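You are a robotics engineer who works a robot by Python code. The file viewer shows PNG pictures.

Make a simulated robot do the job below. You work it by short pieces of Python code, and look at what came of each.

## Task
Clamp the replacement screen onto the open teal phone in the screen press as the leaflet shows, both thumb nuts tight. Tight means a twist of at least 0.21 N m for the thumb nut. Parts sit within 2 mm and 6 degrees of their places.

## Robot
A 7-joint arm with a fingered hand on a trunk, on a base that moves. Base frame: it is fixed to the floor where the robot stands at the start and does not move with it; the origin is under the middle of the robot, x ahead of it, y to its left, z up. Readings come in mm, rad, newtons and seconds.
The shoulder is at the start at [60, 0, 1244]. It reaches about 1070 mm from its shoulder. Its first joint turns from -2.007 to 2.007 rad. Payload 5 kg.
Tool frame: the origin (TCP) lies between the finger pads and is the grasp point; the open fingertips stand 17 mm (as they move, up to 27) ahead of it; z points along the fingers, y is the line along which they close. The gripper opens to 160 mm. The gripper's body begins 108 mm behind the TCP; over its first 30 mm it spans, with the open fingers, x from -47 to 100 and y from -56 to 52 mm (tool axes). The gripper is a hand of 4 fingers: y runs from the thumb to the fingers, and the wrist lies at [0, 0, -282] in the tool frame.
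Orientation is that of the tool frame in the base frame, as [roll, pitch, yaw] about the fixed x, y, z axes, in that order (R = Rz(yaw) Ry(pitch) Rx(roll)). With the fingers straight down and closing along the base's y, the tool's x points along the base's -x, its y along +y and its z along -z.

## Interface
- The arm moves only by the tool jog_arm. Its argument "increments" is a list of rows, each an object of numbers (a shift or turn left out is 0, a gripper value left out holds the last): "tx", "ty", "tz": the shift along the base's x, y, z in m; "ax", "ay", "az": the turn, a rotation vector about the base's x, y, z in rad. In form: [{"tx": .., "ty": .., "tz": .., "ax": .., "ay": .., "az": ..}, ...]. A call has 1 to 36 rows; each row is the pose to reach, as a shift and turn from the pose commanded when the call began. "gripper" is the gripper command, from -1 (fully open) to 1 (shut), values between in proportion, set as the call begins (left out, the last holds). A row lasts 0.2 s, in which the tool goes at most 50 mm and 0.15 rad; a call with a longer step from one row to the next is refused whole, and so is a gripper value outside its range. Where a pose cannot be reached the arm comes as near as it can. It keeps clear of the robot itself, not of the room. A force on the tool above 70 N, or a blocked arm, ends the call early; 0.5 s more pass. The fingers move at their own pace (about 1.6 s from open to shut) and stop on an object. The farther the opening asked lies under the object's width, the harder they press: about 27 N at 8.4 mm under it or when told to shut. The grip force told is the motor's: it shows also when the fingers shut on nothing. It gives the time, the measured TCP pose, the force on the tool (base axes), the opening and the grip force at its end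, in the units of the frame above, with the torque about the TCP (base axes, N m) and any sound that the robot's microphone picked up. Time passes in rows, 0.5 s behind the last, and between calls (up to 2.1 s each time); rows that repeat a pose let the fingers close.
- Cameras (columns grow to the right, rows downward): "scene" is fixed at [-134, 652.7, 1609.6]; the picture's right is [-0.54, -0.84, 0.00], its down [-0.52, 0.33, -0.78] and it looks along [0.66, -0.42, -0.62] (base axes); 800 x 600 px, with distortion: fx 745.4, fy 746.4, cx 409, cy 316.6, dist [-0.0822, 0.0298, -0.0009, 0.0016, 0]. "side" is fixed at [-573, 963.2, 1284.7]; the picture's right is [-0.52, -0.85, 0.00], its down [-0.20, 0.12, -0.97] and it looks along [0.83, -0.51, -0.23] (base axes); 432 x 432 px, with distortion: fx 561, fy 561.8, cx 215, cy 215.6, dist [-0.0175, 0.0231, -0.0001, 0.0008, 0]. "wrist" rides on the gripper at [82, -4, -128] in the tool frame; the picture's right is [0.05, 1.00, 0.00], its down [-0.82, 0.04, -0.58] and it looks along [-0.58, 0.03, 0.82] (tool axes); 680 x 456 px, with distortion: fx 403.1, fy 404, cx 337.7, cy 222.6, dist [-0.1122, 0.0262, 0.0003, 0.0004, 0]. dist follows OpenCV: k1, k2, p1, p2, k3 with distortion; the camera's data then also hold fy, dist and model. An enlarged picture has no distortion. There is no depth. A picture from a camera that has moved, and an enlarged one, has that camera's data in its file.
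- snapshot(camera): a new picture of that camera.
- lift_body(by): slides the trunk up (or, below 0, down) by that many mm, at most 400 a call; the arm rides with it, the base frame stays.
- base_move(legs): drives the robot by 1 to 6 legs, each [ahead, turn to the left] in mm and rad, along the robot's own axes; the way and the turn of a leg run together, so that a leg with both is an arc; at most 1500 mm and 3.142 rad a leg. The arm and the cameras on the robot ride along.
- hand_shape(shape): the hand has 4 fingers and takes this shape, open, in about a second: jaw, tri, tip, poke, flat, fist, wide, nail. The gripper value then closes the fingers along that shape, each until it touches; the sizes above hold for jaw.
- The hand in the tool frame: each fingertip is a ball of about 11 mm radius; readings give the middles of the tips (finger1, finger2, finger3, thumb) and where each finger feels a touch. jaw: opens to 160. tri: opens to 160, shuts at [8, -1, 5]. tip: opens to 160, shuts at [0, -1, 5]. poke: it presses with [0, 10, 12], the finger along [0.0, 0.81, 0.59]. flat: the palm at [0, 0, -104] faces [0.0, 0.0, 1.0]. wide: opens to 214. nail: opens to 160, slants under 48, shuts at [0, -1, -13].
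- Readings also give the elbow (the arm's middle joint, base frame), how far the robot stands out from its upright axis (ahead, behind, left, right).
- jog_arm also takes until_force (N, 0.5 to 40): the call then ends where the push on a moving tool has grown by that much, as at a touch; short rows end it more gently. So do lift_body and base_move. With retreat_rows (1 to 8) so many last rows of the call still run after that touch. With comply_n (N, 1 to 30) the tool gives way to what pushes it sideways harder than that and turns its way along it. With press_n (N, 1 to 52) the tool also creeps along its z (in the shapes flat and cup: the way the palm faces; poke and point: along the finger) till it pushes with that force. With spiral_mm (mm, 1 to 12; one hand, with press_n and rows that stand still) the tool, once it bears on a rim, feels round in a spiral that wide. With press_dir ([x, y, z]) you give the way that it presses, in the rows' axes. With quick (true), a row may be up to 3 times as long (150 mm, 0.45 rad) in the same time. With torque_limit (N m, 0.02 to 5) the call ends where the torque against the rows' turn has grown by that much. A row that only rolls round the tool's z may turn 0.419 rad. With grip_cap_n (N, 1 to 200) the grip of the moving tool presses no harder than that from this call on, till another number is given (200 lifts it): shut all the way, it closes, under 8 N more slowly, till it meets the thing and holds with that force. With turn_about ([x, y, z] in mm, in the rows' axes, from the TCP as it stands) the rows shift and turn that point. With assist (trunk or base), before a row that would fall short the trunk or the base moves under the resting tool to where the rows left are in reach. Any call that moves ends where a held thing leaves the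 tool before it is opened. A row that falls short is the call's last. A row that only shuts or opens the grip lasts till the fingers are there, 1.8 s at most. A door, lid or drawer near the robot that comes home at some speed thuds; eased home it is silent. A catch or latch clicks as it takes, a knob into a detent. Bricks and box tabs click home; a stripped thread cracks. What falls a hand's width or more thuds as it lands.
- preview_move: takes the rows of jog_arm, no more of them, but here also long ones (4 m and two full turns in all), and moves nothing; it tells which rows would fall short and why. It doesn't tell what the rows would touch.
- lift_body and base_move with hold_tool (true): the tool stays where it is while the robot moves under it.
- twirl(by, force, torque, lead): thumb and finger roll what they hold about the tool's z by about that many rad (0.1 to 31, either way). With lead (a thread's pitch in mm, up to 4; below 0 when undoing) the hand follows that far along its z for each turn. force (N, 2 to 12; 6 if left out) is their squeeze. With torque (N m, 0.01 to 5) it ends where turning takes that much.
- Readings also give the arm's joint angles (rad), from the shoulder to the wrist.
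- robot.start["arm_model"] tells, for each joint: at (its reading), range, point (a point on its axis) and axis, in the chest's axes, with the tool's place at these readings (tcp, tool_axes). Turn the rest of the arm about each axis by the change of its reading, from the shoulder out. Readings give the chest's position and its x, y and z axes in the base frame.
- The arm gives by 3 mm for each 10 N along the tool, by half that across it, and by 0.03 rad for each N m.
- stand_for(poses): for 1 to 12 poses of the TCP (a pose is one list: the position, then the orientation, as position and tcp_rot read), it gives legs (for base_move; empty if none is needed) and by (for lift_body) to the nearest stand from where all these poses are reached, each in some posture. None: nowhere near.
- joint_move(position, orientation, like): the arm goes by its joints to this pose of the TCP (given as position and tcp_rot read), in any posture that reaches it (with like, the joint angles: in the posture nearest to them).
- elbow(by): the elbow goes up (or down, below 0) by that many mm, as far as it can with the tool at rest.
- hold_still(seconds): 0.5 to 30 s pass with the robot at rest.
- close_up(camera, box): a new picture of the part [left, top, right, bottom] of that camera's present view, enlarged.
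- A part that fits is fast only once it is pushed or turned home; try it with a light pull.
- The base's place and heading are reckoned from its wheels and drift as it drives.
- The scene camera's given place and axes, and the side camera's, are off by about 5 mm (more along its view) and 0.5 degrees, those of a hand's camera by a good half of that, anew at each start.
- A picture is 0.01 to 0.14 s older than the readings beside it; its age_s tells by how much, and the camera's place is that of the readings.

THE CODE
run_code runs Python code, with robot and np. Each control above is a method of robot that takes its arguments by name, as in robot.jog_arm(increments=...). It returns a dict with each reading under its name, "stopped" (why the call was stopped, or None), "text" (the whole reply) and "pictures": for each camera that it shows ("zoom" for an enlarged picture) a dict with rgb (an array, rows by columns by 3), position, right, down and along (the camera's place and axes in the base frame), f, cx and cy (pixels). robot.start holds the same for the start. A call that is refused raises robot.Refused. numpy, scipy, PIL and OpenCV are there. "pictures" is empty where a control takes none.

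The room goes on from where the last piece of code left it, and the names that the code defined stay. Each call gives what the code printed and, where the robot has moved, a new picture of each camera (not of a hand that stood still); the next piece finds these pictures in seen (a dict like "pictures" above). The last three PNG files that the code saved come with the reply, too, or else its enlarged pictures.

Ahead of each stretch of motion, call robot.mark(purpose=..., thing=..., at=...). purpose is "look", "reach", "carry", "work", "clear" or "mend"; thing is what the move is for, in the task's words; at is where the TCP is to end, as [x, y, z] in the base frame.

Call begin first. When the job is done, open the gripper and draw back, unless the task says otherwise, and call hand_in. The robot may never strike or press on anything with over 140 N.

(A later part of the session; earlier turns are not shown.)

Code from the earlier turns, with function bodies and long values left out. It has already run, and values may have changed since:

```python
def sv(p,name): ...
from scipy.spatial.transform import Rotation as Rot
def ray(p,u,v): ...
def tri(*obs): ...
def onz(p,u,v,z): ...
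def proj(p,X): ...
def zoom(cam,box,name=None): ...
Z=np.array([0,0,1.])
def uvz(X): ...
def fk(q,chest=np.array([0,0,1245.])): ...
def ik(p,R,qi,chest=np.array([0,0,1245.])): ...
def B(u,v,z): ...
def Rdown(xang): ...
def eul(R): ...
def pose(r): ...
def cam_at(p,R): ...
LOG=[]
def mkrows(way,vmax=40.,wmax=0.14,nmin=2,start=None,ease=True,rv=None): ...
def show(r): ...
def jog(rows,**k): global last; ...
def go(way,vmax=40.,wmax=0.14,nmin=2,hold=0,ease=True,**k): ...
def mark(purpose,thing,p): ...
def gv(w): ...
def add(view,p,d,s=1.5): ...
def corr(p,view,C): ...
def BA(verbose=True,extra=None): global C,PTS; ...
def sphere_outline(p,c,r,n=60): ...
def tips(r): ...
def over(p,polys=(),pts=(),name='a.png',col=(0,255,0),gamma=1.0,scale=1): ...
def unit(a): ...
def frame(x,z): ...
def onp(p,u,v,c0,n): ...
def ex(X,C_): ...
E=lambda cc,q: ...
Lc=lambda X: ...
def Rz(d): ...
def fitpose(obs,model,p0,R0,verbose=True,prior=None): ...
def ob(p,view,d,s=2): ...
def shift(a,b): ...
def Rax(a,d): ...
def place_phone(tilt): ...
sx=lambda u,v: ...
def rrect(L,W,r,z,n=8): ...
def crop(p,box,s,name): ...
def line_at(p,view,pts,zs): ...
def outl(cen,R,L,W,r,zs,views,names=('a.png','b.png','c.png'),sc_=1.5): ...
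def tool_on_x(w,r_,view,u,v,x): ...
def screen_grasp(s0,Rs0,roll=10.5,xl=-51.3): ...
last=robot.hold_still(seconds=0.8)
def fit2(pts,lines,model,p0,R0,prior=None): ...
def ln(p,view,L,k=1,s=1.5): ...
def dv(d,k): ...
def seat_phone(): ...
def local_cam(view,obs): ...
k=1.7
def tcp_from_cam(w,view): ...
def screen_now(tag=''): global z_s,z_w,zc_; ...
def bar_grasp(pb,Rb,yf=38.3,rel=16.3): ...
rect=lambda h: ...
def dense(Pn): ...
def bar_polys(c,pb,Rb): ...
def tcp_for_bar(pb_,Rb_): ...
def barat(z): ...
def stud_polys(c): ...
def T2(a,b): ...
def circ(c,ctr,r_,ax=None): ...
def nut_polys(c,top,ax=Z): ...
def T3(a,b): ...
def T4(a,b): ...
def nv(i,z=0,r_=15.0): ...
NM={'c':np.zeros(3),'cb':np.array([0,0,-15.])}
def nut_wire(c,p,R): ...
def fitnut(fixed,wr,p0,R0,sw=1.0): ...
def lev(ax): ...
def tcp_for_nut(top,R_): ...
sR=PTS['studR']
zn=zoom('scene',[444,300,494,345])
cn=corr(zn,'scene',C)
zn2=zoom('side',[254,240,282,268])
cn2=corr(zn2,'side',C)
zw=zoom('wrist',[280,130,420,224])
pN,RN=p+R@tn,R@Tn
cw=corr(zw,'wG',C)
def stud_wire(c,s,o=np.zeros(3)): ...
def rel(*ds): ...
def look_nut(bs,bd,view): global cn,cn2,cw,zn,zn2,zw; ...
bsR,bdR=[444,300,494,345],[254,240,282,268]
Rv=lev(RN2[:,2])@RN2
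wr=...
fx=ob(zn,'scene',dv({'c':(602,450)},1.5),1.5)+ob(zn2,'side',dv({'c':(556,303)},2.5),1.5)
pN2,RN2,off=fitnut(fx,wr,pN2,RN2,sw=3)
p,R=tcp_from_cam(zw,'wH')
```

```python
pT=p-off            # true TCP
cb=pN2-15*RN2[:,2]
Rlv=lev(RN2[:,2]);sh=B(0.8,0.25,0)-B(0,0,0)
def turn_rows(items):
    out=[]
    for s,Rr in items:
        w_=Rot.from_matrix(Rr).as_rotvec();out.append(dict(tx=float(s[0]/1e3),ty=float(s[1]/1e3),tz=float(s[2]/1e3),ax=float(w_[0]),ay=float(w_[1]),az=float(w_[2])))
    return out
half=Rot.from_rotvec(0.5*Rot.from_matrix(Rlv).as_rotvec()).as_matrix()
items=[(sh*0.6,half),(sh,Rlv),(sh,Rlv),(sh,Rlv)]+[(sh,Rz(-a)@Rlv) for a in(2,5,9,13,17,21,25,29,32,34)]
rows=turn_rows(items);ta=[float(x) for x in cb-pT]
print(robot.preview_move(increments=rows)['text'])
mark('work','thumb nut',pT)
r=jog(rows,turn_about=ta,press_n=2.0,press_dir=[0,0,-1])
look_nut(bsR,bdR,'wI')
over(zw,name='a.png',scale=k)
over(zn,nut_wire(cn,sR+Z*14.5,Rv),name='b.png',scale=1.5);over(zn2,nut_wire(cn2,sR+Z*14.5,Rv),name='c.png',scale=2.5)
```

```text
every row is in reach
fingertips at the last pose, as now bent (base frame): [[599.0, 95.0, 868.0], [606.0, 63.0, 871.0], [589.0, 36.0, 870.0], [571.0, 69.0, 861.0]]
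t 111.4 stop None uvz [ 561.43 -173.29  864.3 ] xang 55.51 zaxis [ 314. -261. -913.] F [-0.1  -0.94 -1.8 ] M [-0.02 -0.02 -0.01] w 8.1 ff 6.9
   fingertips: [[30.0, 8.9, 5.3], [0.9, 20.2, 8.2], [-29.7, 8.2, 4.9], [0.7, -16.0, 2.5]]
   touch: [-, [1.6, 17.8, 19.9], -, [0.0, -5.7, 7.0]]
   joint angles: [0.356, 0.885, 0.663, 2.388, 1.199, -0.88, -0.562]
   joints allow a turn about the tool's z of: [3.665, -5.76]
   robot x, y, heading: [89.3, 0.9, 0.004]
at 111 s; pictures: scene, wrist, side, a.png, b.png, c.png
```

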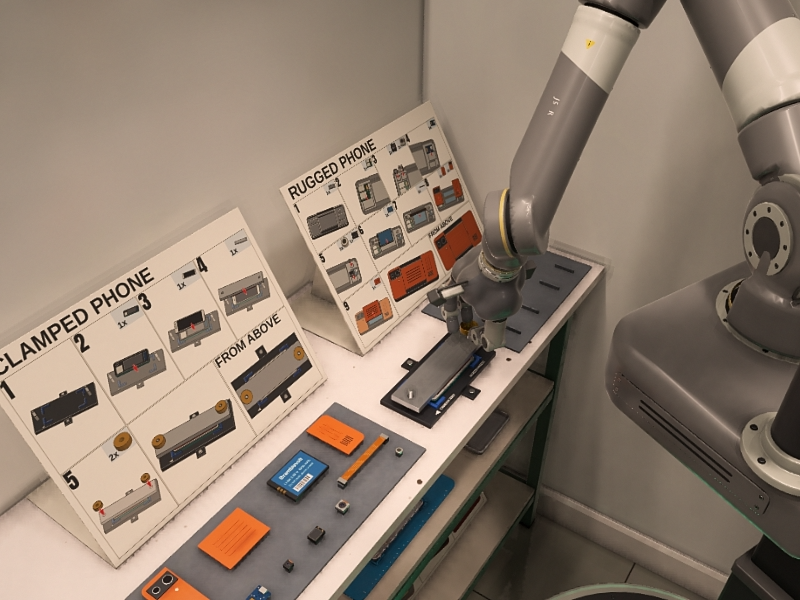

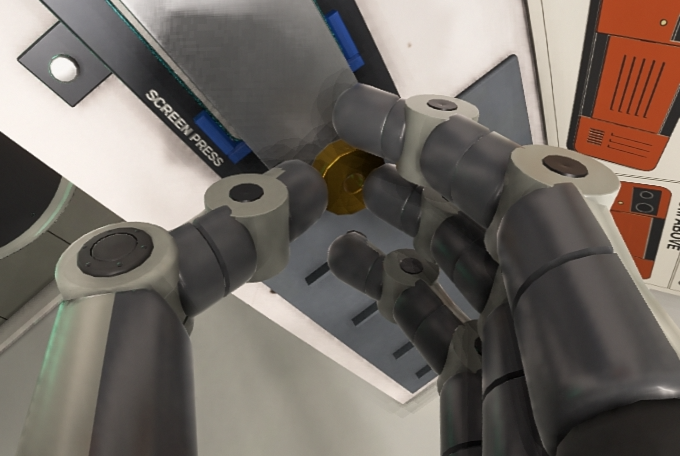

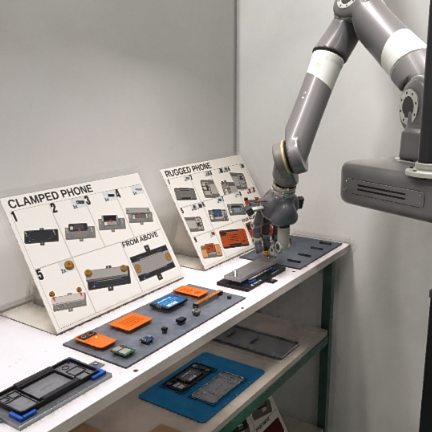

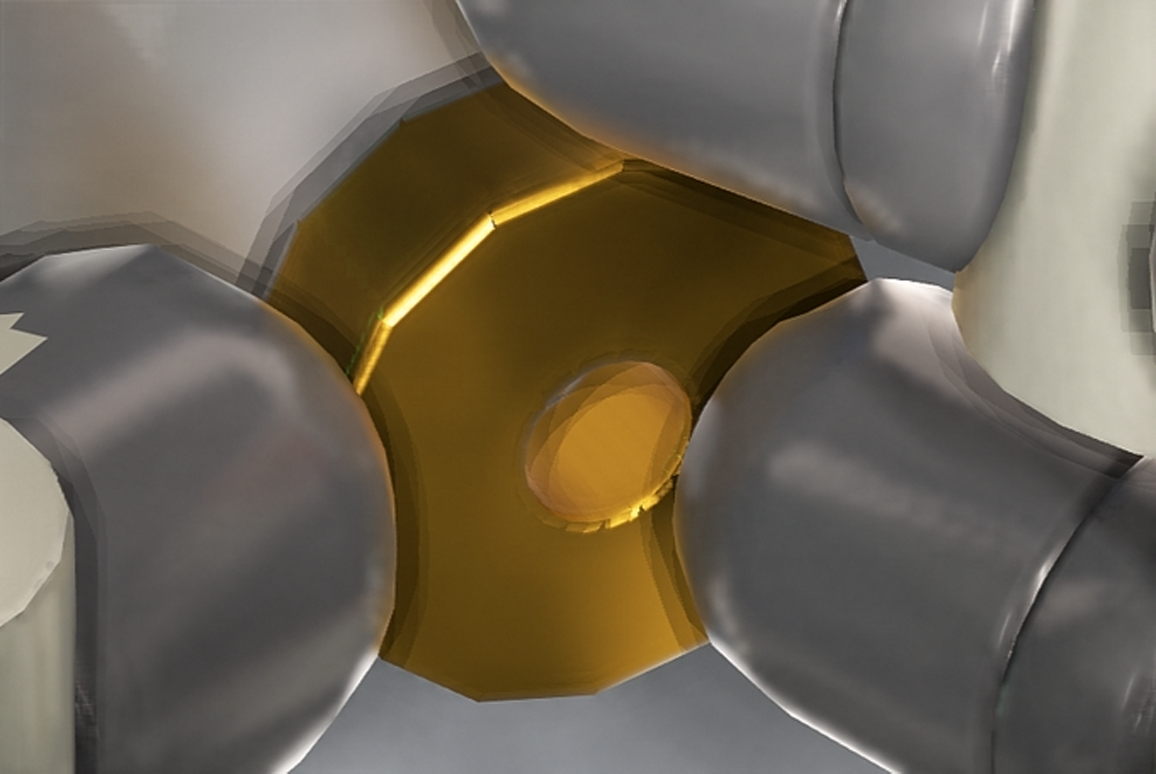

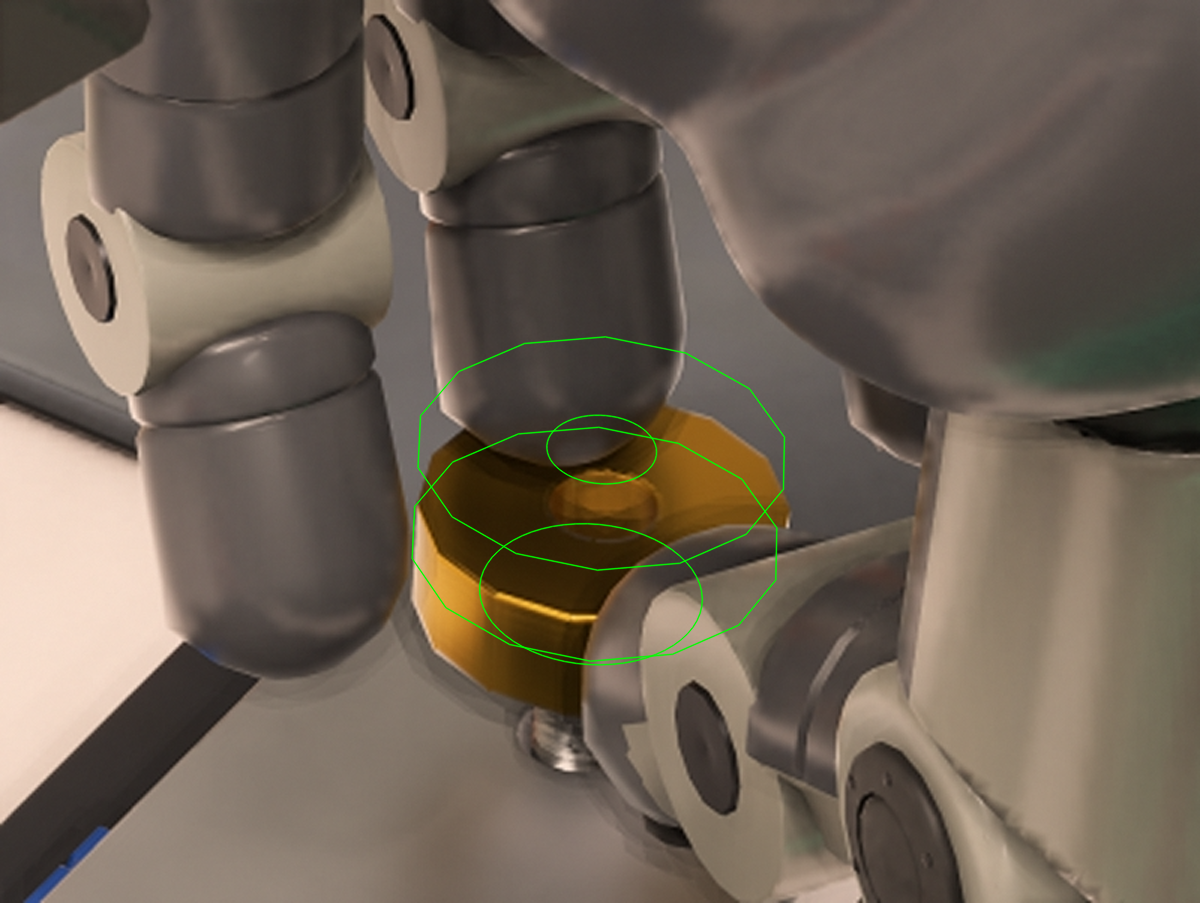

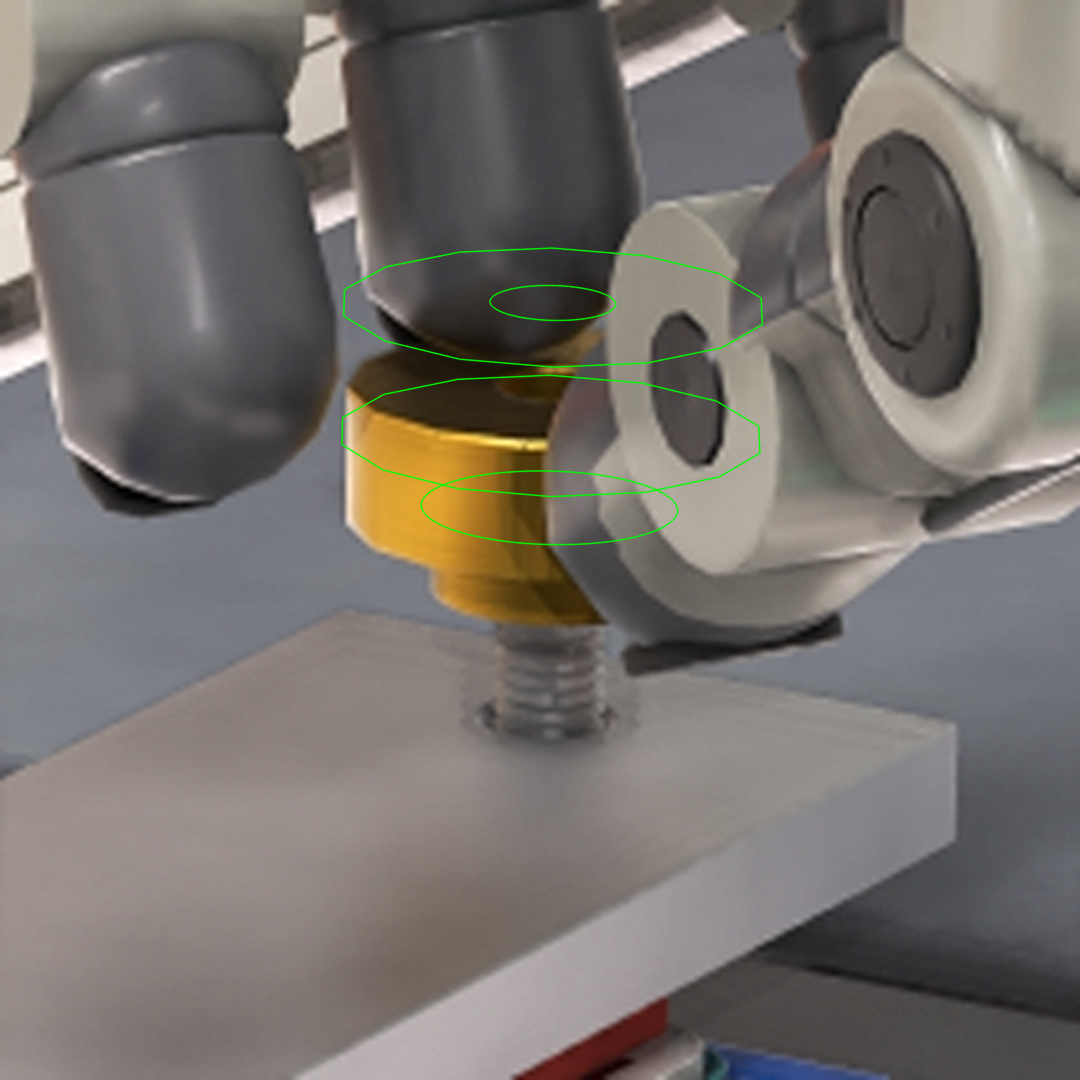

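```python
Xn,e=tri((cn,604/1.5,507/1.5),(cn2,556/2.5,386/2.5));print('nut top',uvz(Xn),e)
p,R=pose(last);pc,Rc=tcp_from_cam(zw,'wI');print(uvz(p),uvz(pc))
p0=(p+pc)/2
ptw=sR.copy();ptw[2]=855.5+3.2
R90=Rdown(90)
Rh=Rot.from_rotvec(0.5*Rot.from_matrix(R90@R.T).as_rotvec()).as_matrix()@R
dd=p-p0
way=[((p0+ptw)/2+Z*2.5+dd,Rh),(ptw+dd,R90)]
rows=[dict(tx=0.0)]*2+mkrows(way,8,0.11,2)
print(len(rows),robot.preview_move(increments=rows)['text'])
mark('reach','thumb nut',ptw)
r=jog(rows,gripper=gv(50))
look_nut(bsR,bdR,'wJ')
over(zn,nut_wire(cn,sR+Z*8.5,Rv),name='b.png',scale=1.5);over(zn2,nut_wire(cn2,sR+Z*8.5,Rv),name='c.png',scale=2.5)
```

```text
nut top [ 571.07 -181.56  855.19] [0.08 0.08]
[ 561.43 -173.29  864.3 ] [ 561.68 -173.85  863.49]
11 every row is in reach
fingertips at the last pose, as now bent (base frame): [[590.0, 101.0, 853.0], [613.0, 78.0, 850.0], [614.0, 46.0, 854.0], [580.0, 63.0, 855.0]]
t 115.1 stop None uvz [ 569.45 -182.51  857.1 ] xang 90.06 zaxis [   -4.    -1. -1000.] F [-0.17 -0.14  0.5 ] M [-0.03  0.02 -0.01] w 49.6 ff 0.1
   fingertips: [[30.2, 35.1, 5.9], [-0.4, 36.1, 5.5], [-29.4, 34.6, 6.3], [-0.5, -36.6, 3.9]]
   joint angles: [0.483, 0.937, 0.731, 2.08, 2.152, -0.726, -2.276]
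   joints allow a turn about the tool's z of: [5.934, -0.873]
   robot x, y, heading: [89.3, 0.9, 0.004]
at 115 s; pictures: scene, wrist, side, b.png, c.png
```

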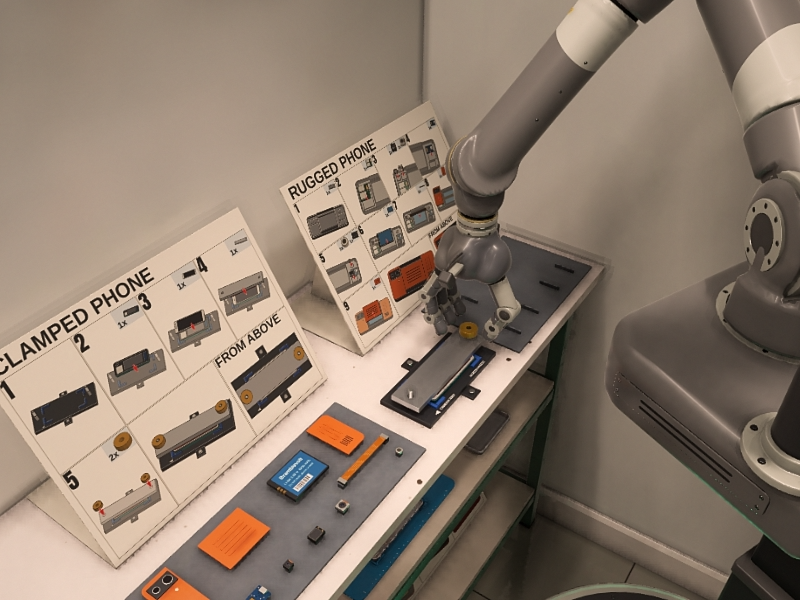

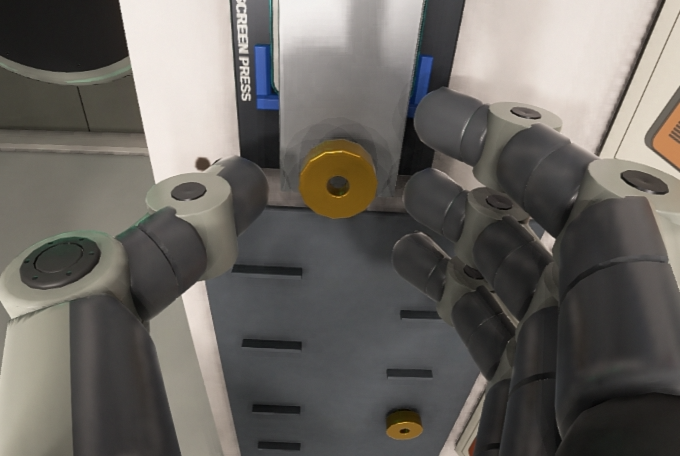

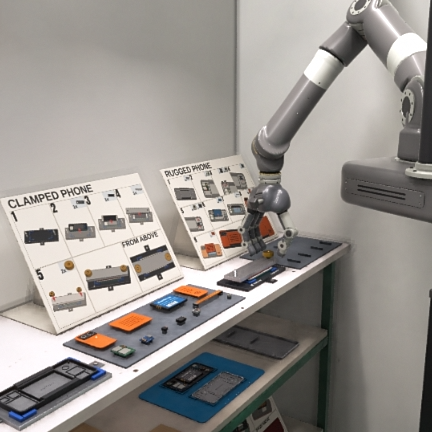

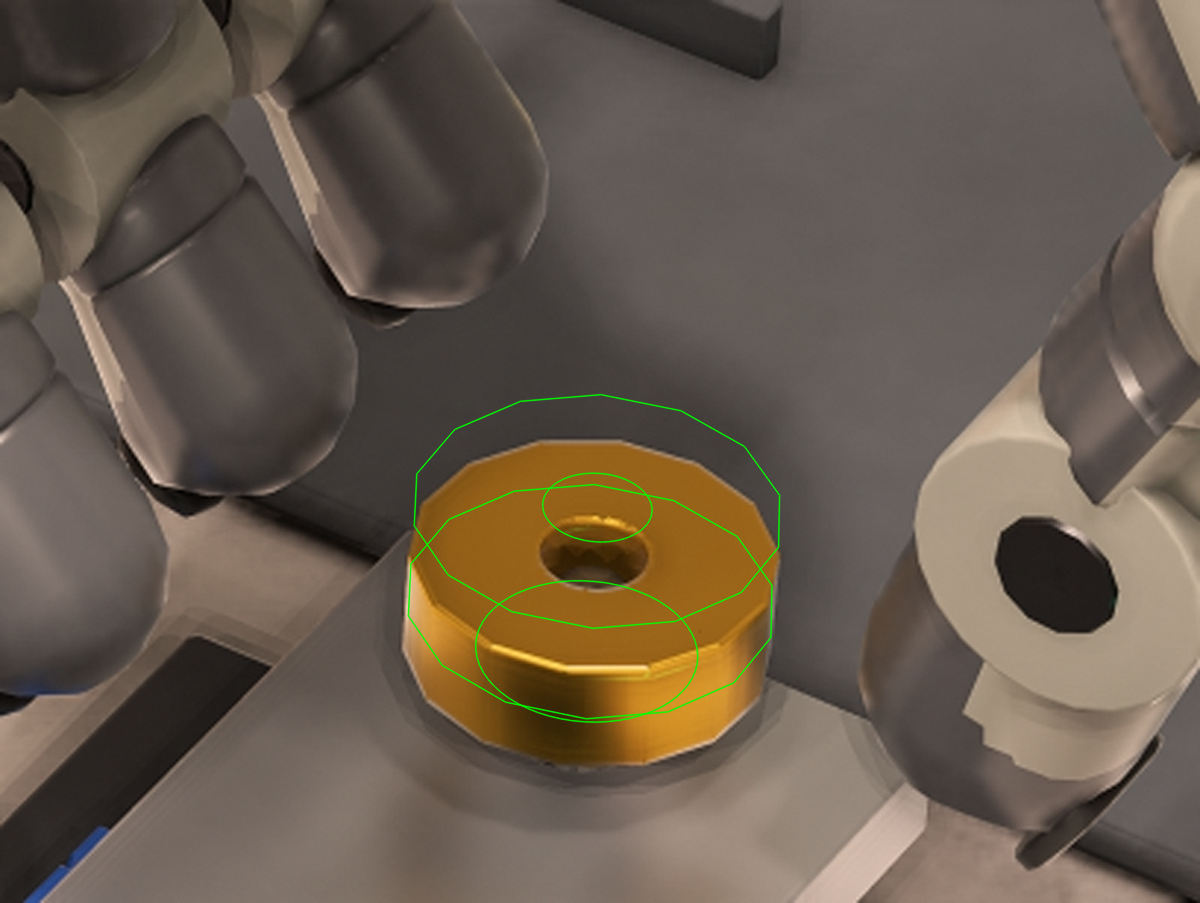

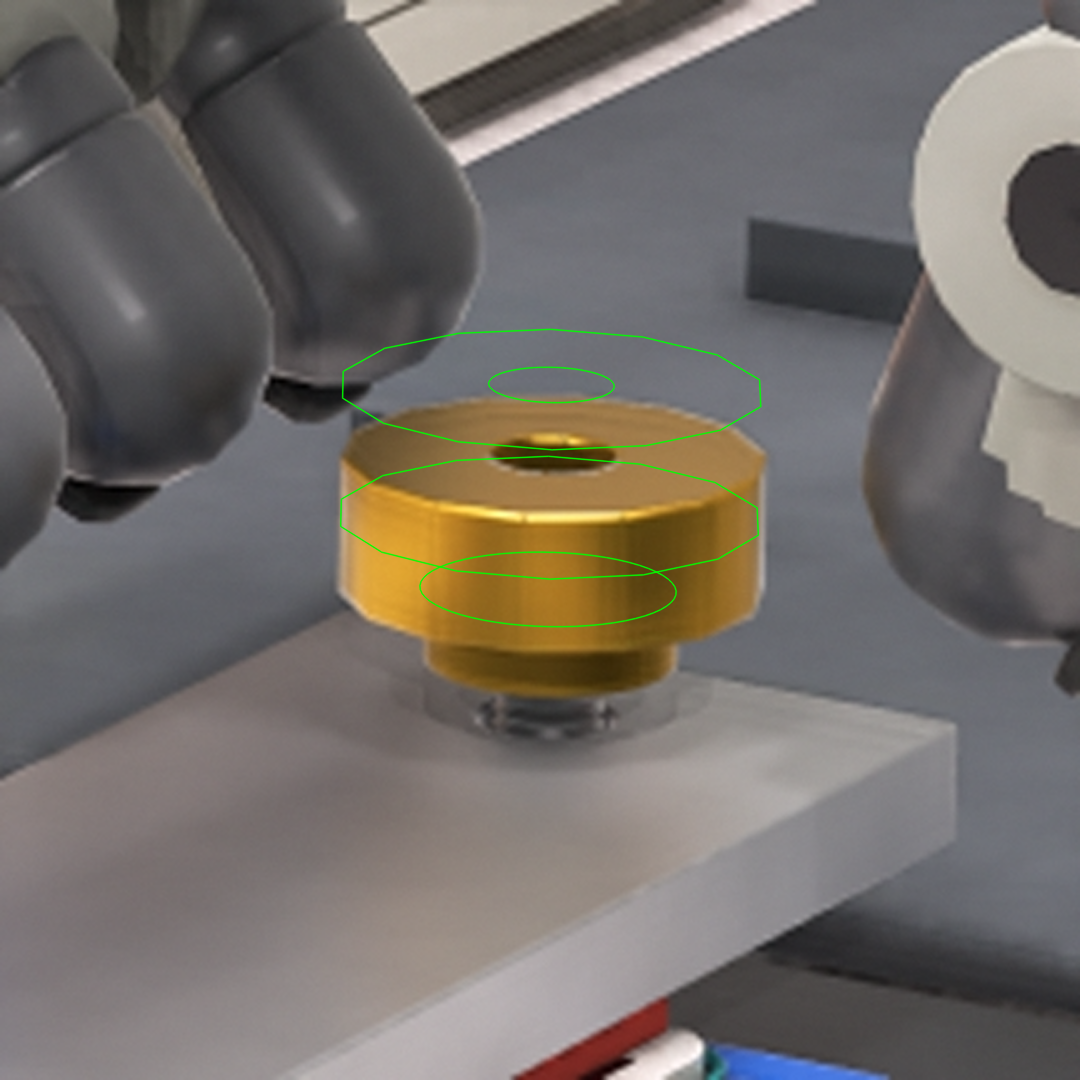

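```python
Xn,e=tri((cn,594/1.5,555/1.5),(cn2,553/2.5,455/2.5));print('nut top',uvz(Xn),e)
over(zw,nut_wire(cw,Xn,Rv)[3:],name='a.png',scale=k)
def tool_of(c,w,view,px,zc):
    """nut top centre in the tool frame from its pixel and the known height"""
    p,R=tcp_from_cam(w,view);X=onz(c,px[0],px[1],zc);return X,p,R
last=robot.hand_shape(shape='tip');show(last)
w=robot.snapshot(camera='wrist')['pictures']['wrist']
zw=zoom('wrist',[280,130,420,224]);cw=corr(zw,'wK',C)
over(zw,nut_wire(cw,Xn,Rv)[3:],name='a.png',scale=k)
print(uvz(tcp_from_cam(zw,'wK')[0]))
```

```text
nut top [ 571.39 -181.48  850.1 ] [0.12 0.12]
t 116.0 stop None uvz [ 569.39 -182.15  857.  ] xang 89.95 zaxis [   -3.    -3. -1000.] F [ 0.63 -0.06  0.3 ] M [0. 0. 0.] w 159.7 ff 0.0
   fingertips: [[29.4, 117.9, -8.3], [0.8, 88.9, 7.8], [-30.2, 118.7, -9.7], [-0.2, -88.7, 6.1]]
   joint angles: [0.482, 0.937, 0.73, 2.082, 2.149, -0.723, -2.271]
   robot x, y, heading: [89.3, 0.9, 0.004]
[ 572.14 -181.67  857.96]
at 116 s; pictures: scene, wrist, side, a.png
```

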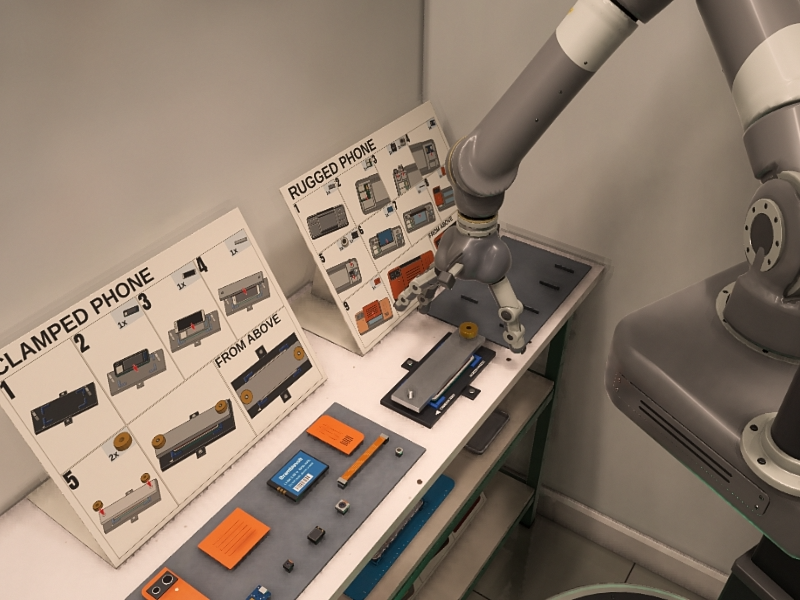

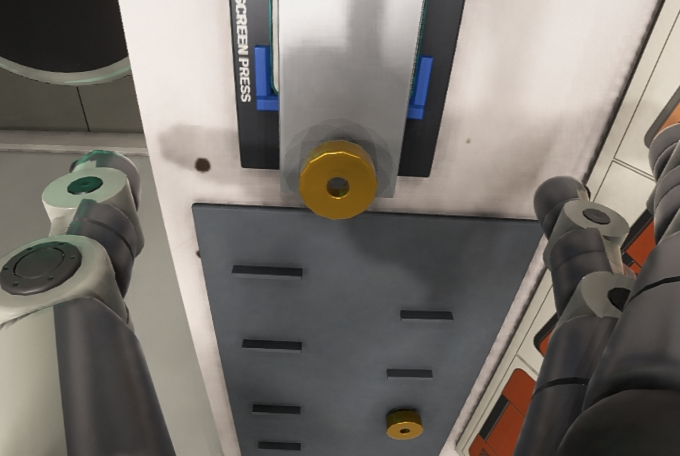

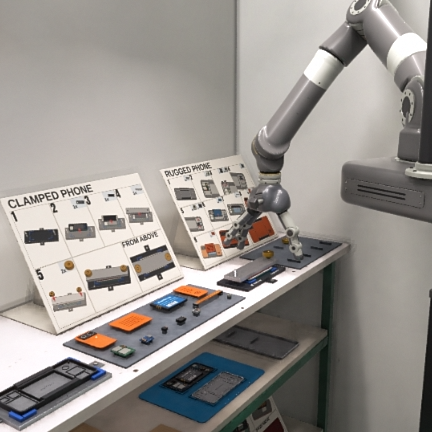

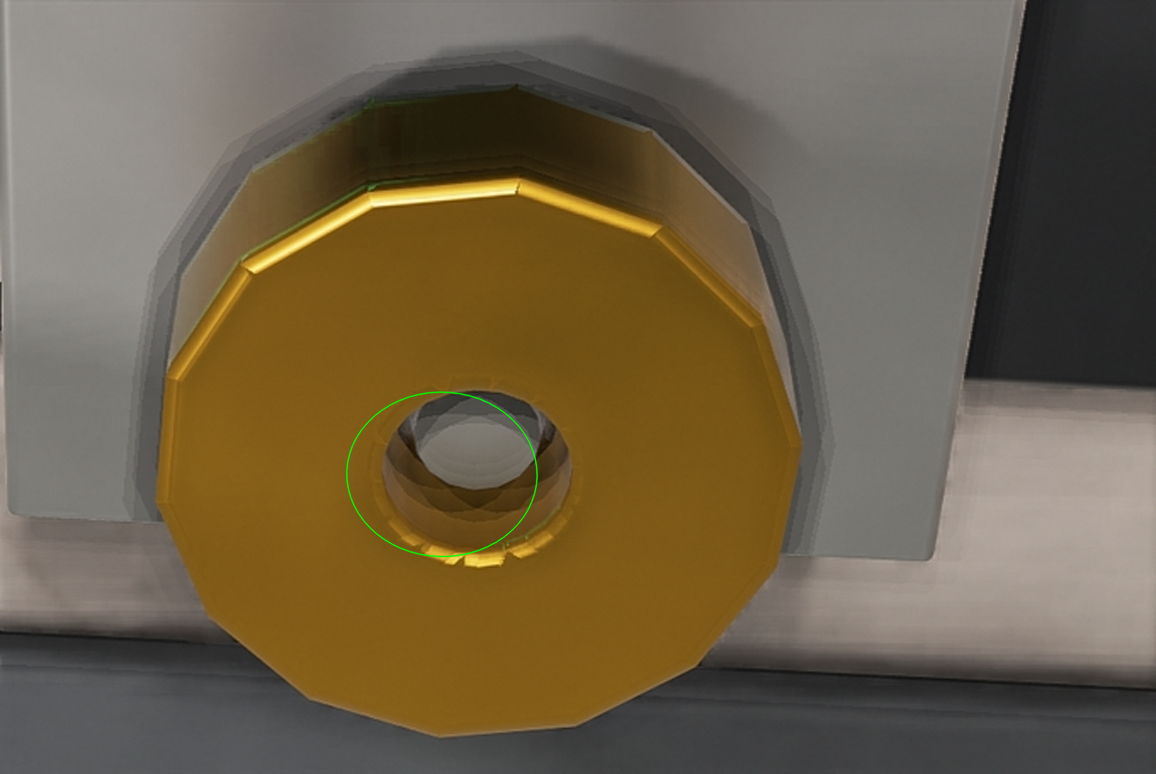

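```python
def nut_in_tool(zw,view,d,phase=110):
    cw=corr(zw,view,C);p,R=tcp_from_cam(zw,view)
    o,dr=ray(cw,d['c'][0]/k,d['c'][1]/k);s_=((p+R[:,2]*6-o)@R[:,2])/(dr@R[:,2])
    a=np.radians(phase-90);x=R[:,0]*np.cos(a)-R[:,1]*np.sin(a)
    pN,RN=fit2(ob(zw,view,dv(d,k),1.5),[],NM,o+s_*dr,frame(x,-R[:,2]))
    return R.T@(pN-p),R.T@RN[:,2],pN,RN,p,R
d={'v0':(370,188),'v1':(519,179),'v2':(660,230),'v3':(762,322),'v4':(801,443),'v6':(695,667),'v7':(575,726),'v8':(441,737),'v9':(308,697),'v10':(207,612),'v11':(158,501),'v12':(169,376),'v13':(241,263),'b0':(371,100),'b1':(516,85),'b2':(651,130),'b13':(252,170),'c':(478,470)}
tn_,an_,pN,RN,p,R=nut_in_tool(zw,'wK',d)
print(tn_,an_*1000,uvz(pN),uvz(RN[:,2]*1000))
```

```text
res [-0.9  1.3  0.3 -0.7  0.8 -2.2  0.2 -0.4  0.3  0.2 -0.1 -1.   0.  -0.9 -0.8 -0.8  0.5 -0.1  0.5  0.9 -0.8 -0.3 -1.2 -0.5 -0.1  0.   0.7  0.3  0.5
  0.9  0.5  1.2  0.   0.1 -0.4  2.1]
[0.42 0.91 7.62] [   -4.8      1.35 -1000.  ] [ 573.04 -181.27  850.34] [   2.24   -1.59 1000.  ]
at 116 s; pictures: none, as the robot has not moved
```

```python
r=jog(rel((0.5,0.2,-2.2),(0.9,0.4,-4.4),(0.9,0.4,-4.4),(0.9,0.4,-4.4),(0.9,0.4,-4.4)),gripper=gv(38),grip_cap_n=200)
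print(np.round([uvz(t_) for t_ in tips(r)],1))
look_nut(bsR,bdR,'wK')
over(zn,name='b.png',scale=1.5);over(zn2,name='c.png',scale=2.5);over(zw,name='a.png',scale=k)
```

```text
t 117.5 stop None uvz [ 571.43 -181.76  854.  ] xang 89.95 zaxis [   -3.    -3. -1000.] F [0.04 0.09 0.5 ] M [ 0.   -0.01  0.01] w 83.8 ff 0.1
   mean force: [0.07, 0.03, -0.09]
   fingertips: [[30.1, 119.3, -9.9], [-0.6, 43.6, 6.3], [-30.1, 125.1, -15.4], [0.3, -60.5, 5.1]]
   joint angles: [0.475, 0.948, 0.723, 2.075, 2.138, -0.719, -2.267]
   joints allow a turn about the tool's z of: [5.934, -0.873]
   robot x, y, heading: [89.3, 0.9, 0.004]
[[ 690.8 -151.7  863.5]
 [ 615.  -182.4  847.6]
 [ 696.5 -211.9  869.2]
 [ 510.9 -181.4  849.1]]
at 118 s; pictures: scene, wrist, side, b.png, c.png, a.png
```

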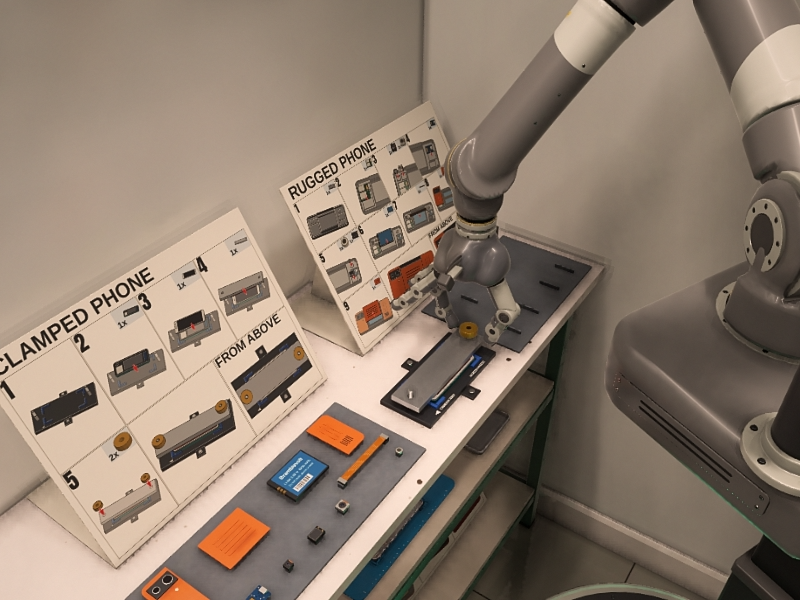

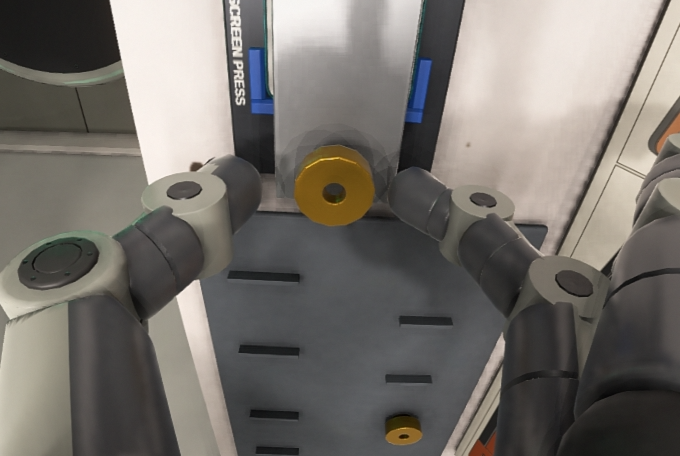

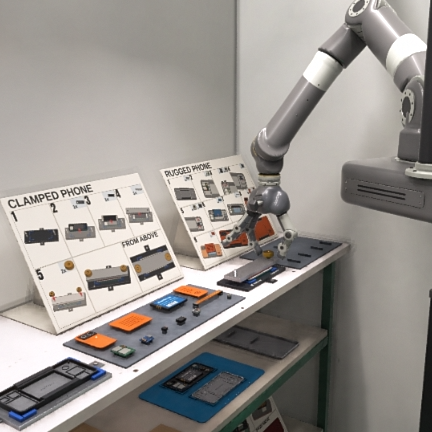

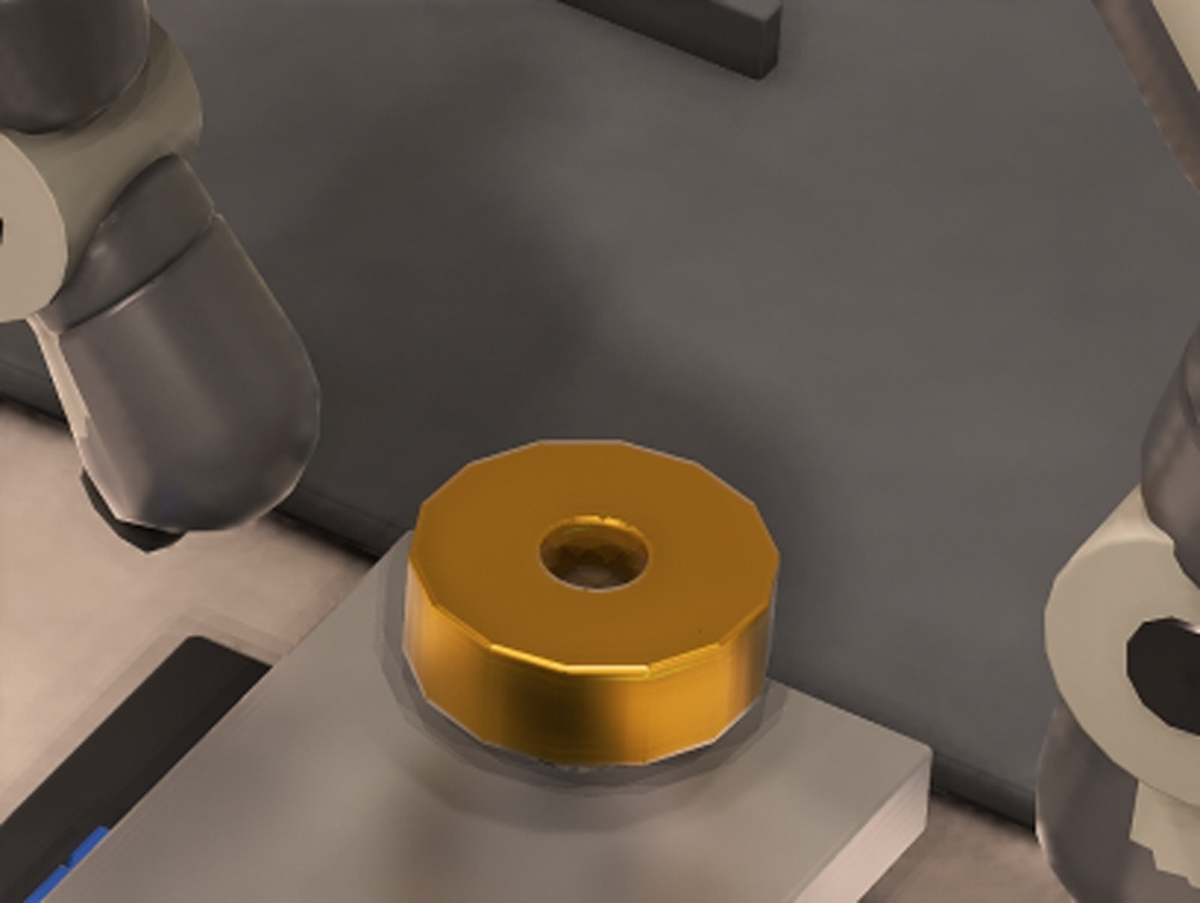

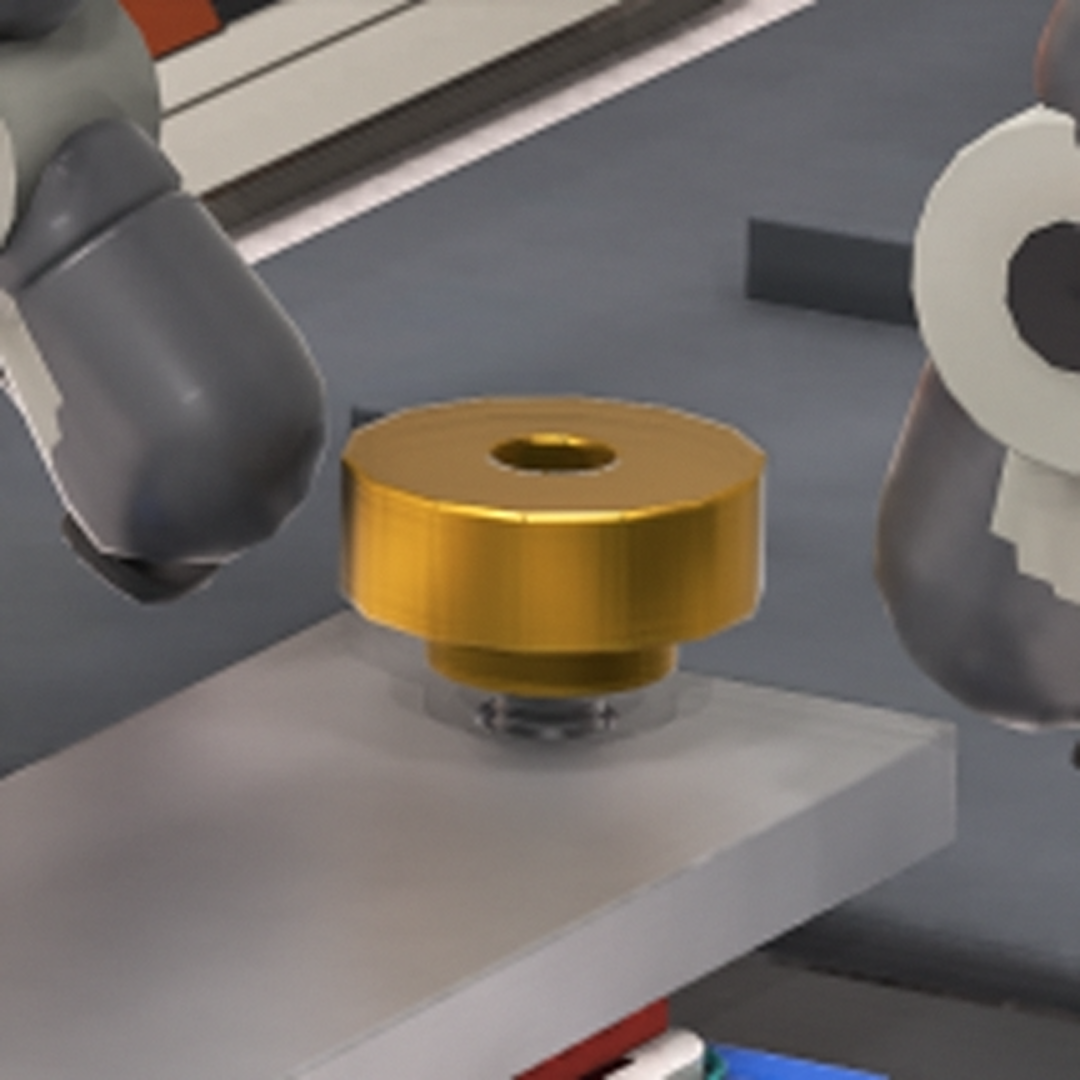

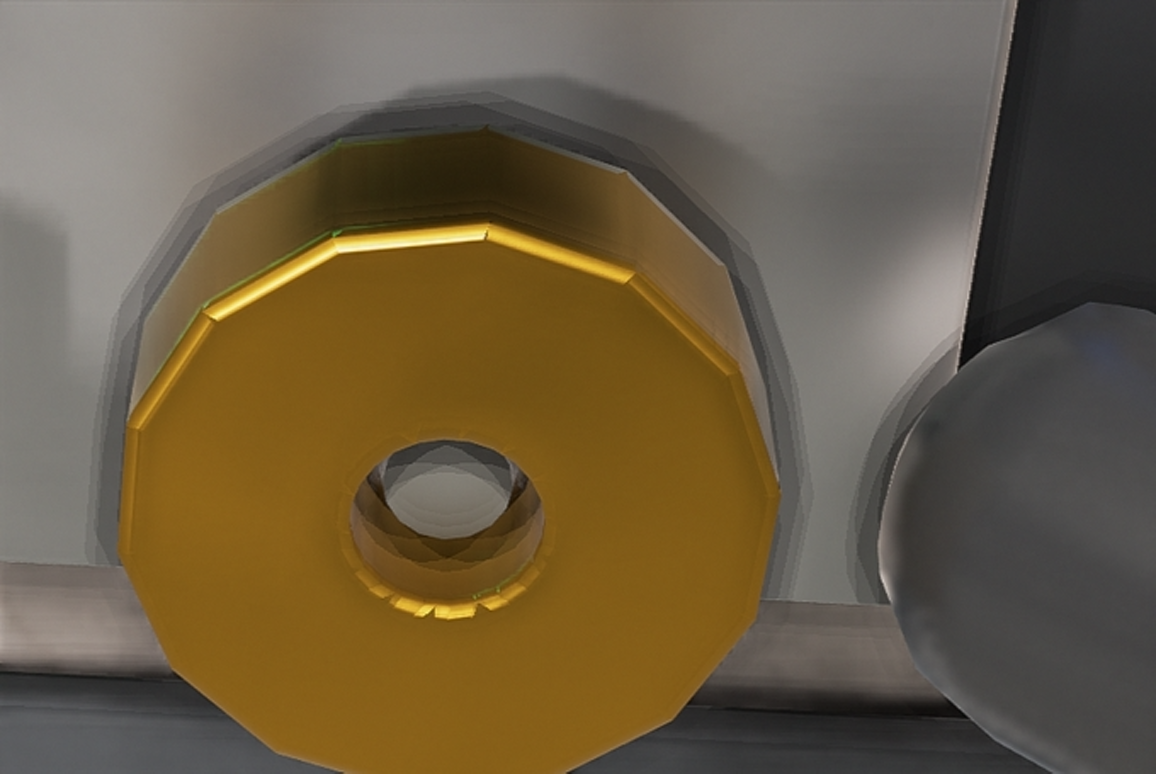

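```python
mark('work','thumb nut',sR+Z*3)
last=robot.twirl(by=18.0,force=6,torque=0.08,lead=1.25);LOG.append(last);show(last)
look_nut(bsR,bdR,'wL')
over(zn,name='b.png',scale=1.5);over(zn2,name='c.png',scale=2.5);over(zw,name='a.png',scale=k)
```

```text
t 180.8 stop None uvz [ 571.21 -180.56  850.3 ] xang -41.83 zaxis [   -2.    -8. -1000.] F [0.08 0.18 0.  ] M [-0.01  0.03 -0.01] w 33.5 ff 0.1
   mean force: [-0.29, 0.04, -0.4]
   fingertips: [[29.6, 124.2, -15.7], [0.2, 27.8, 7.9], [-29.5, 124.1, -14.5], [-0.2, -29.9, 3.4]]
   joint angles: [0.513, 0.988, 0.771, 2.075, 2.087, -0.775, 0.093]
   robot x, y, heading: [89.3, 0.9, 0.004]
   fingers rolled: 17.994
   strokes: 7
at 181 s; pictures: scene, wrist, side, b.png, c.png, a.png
```

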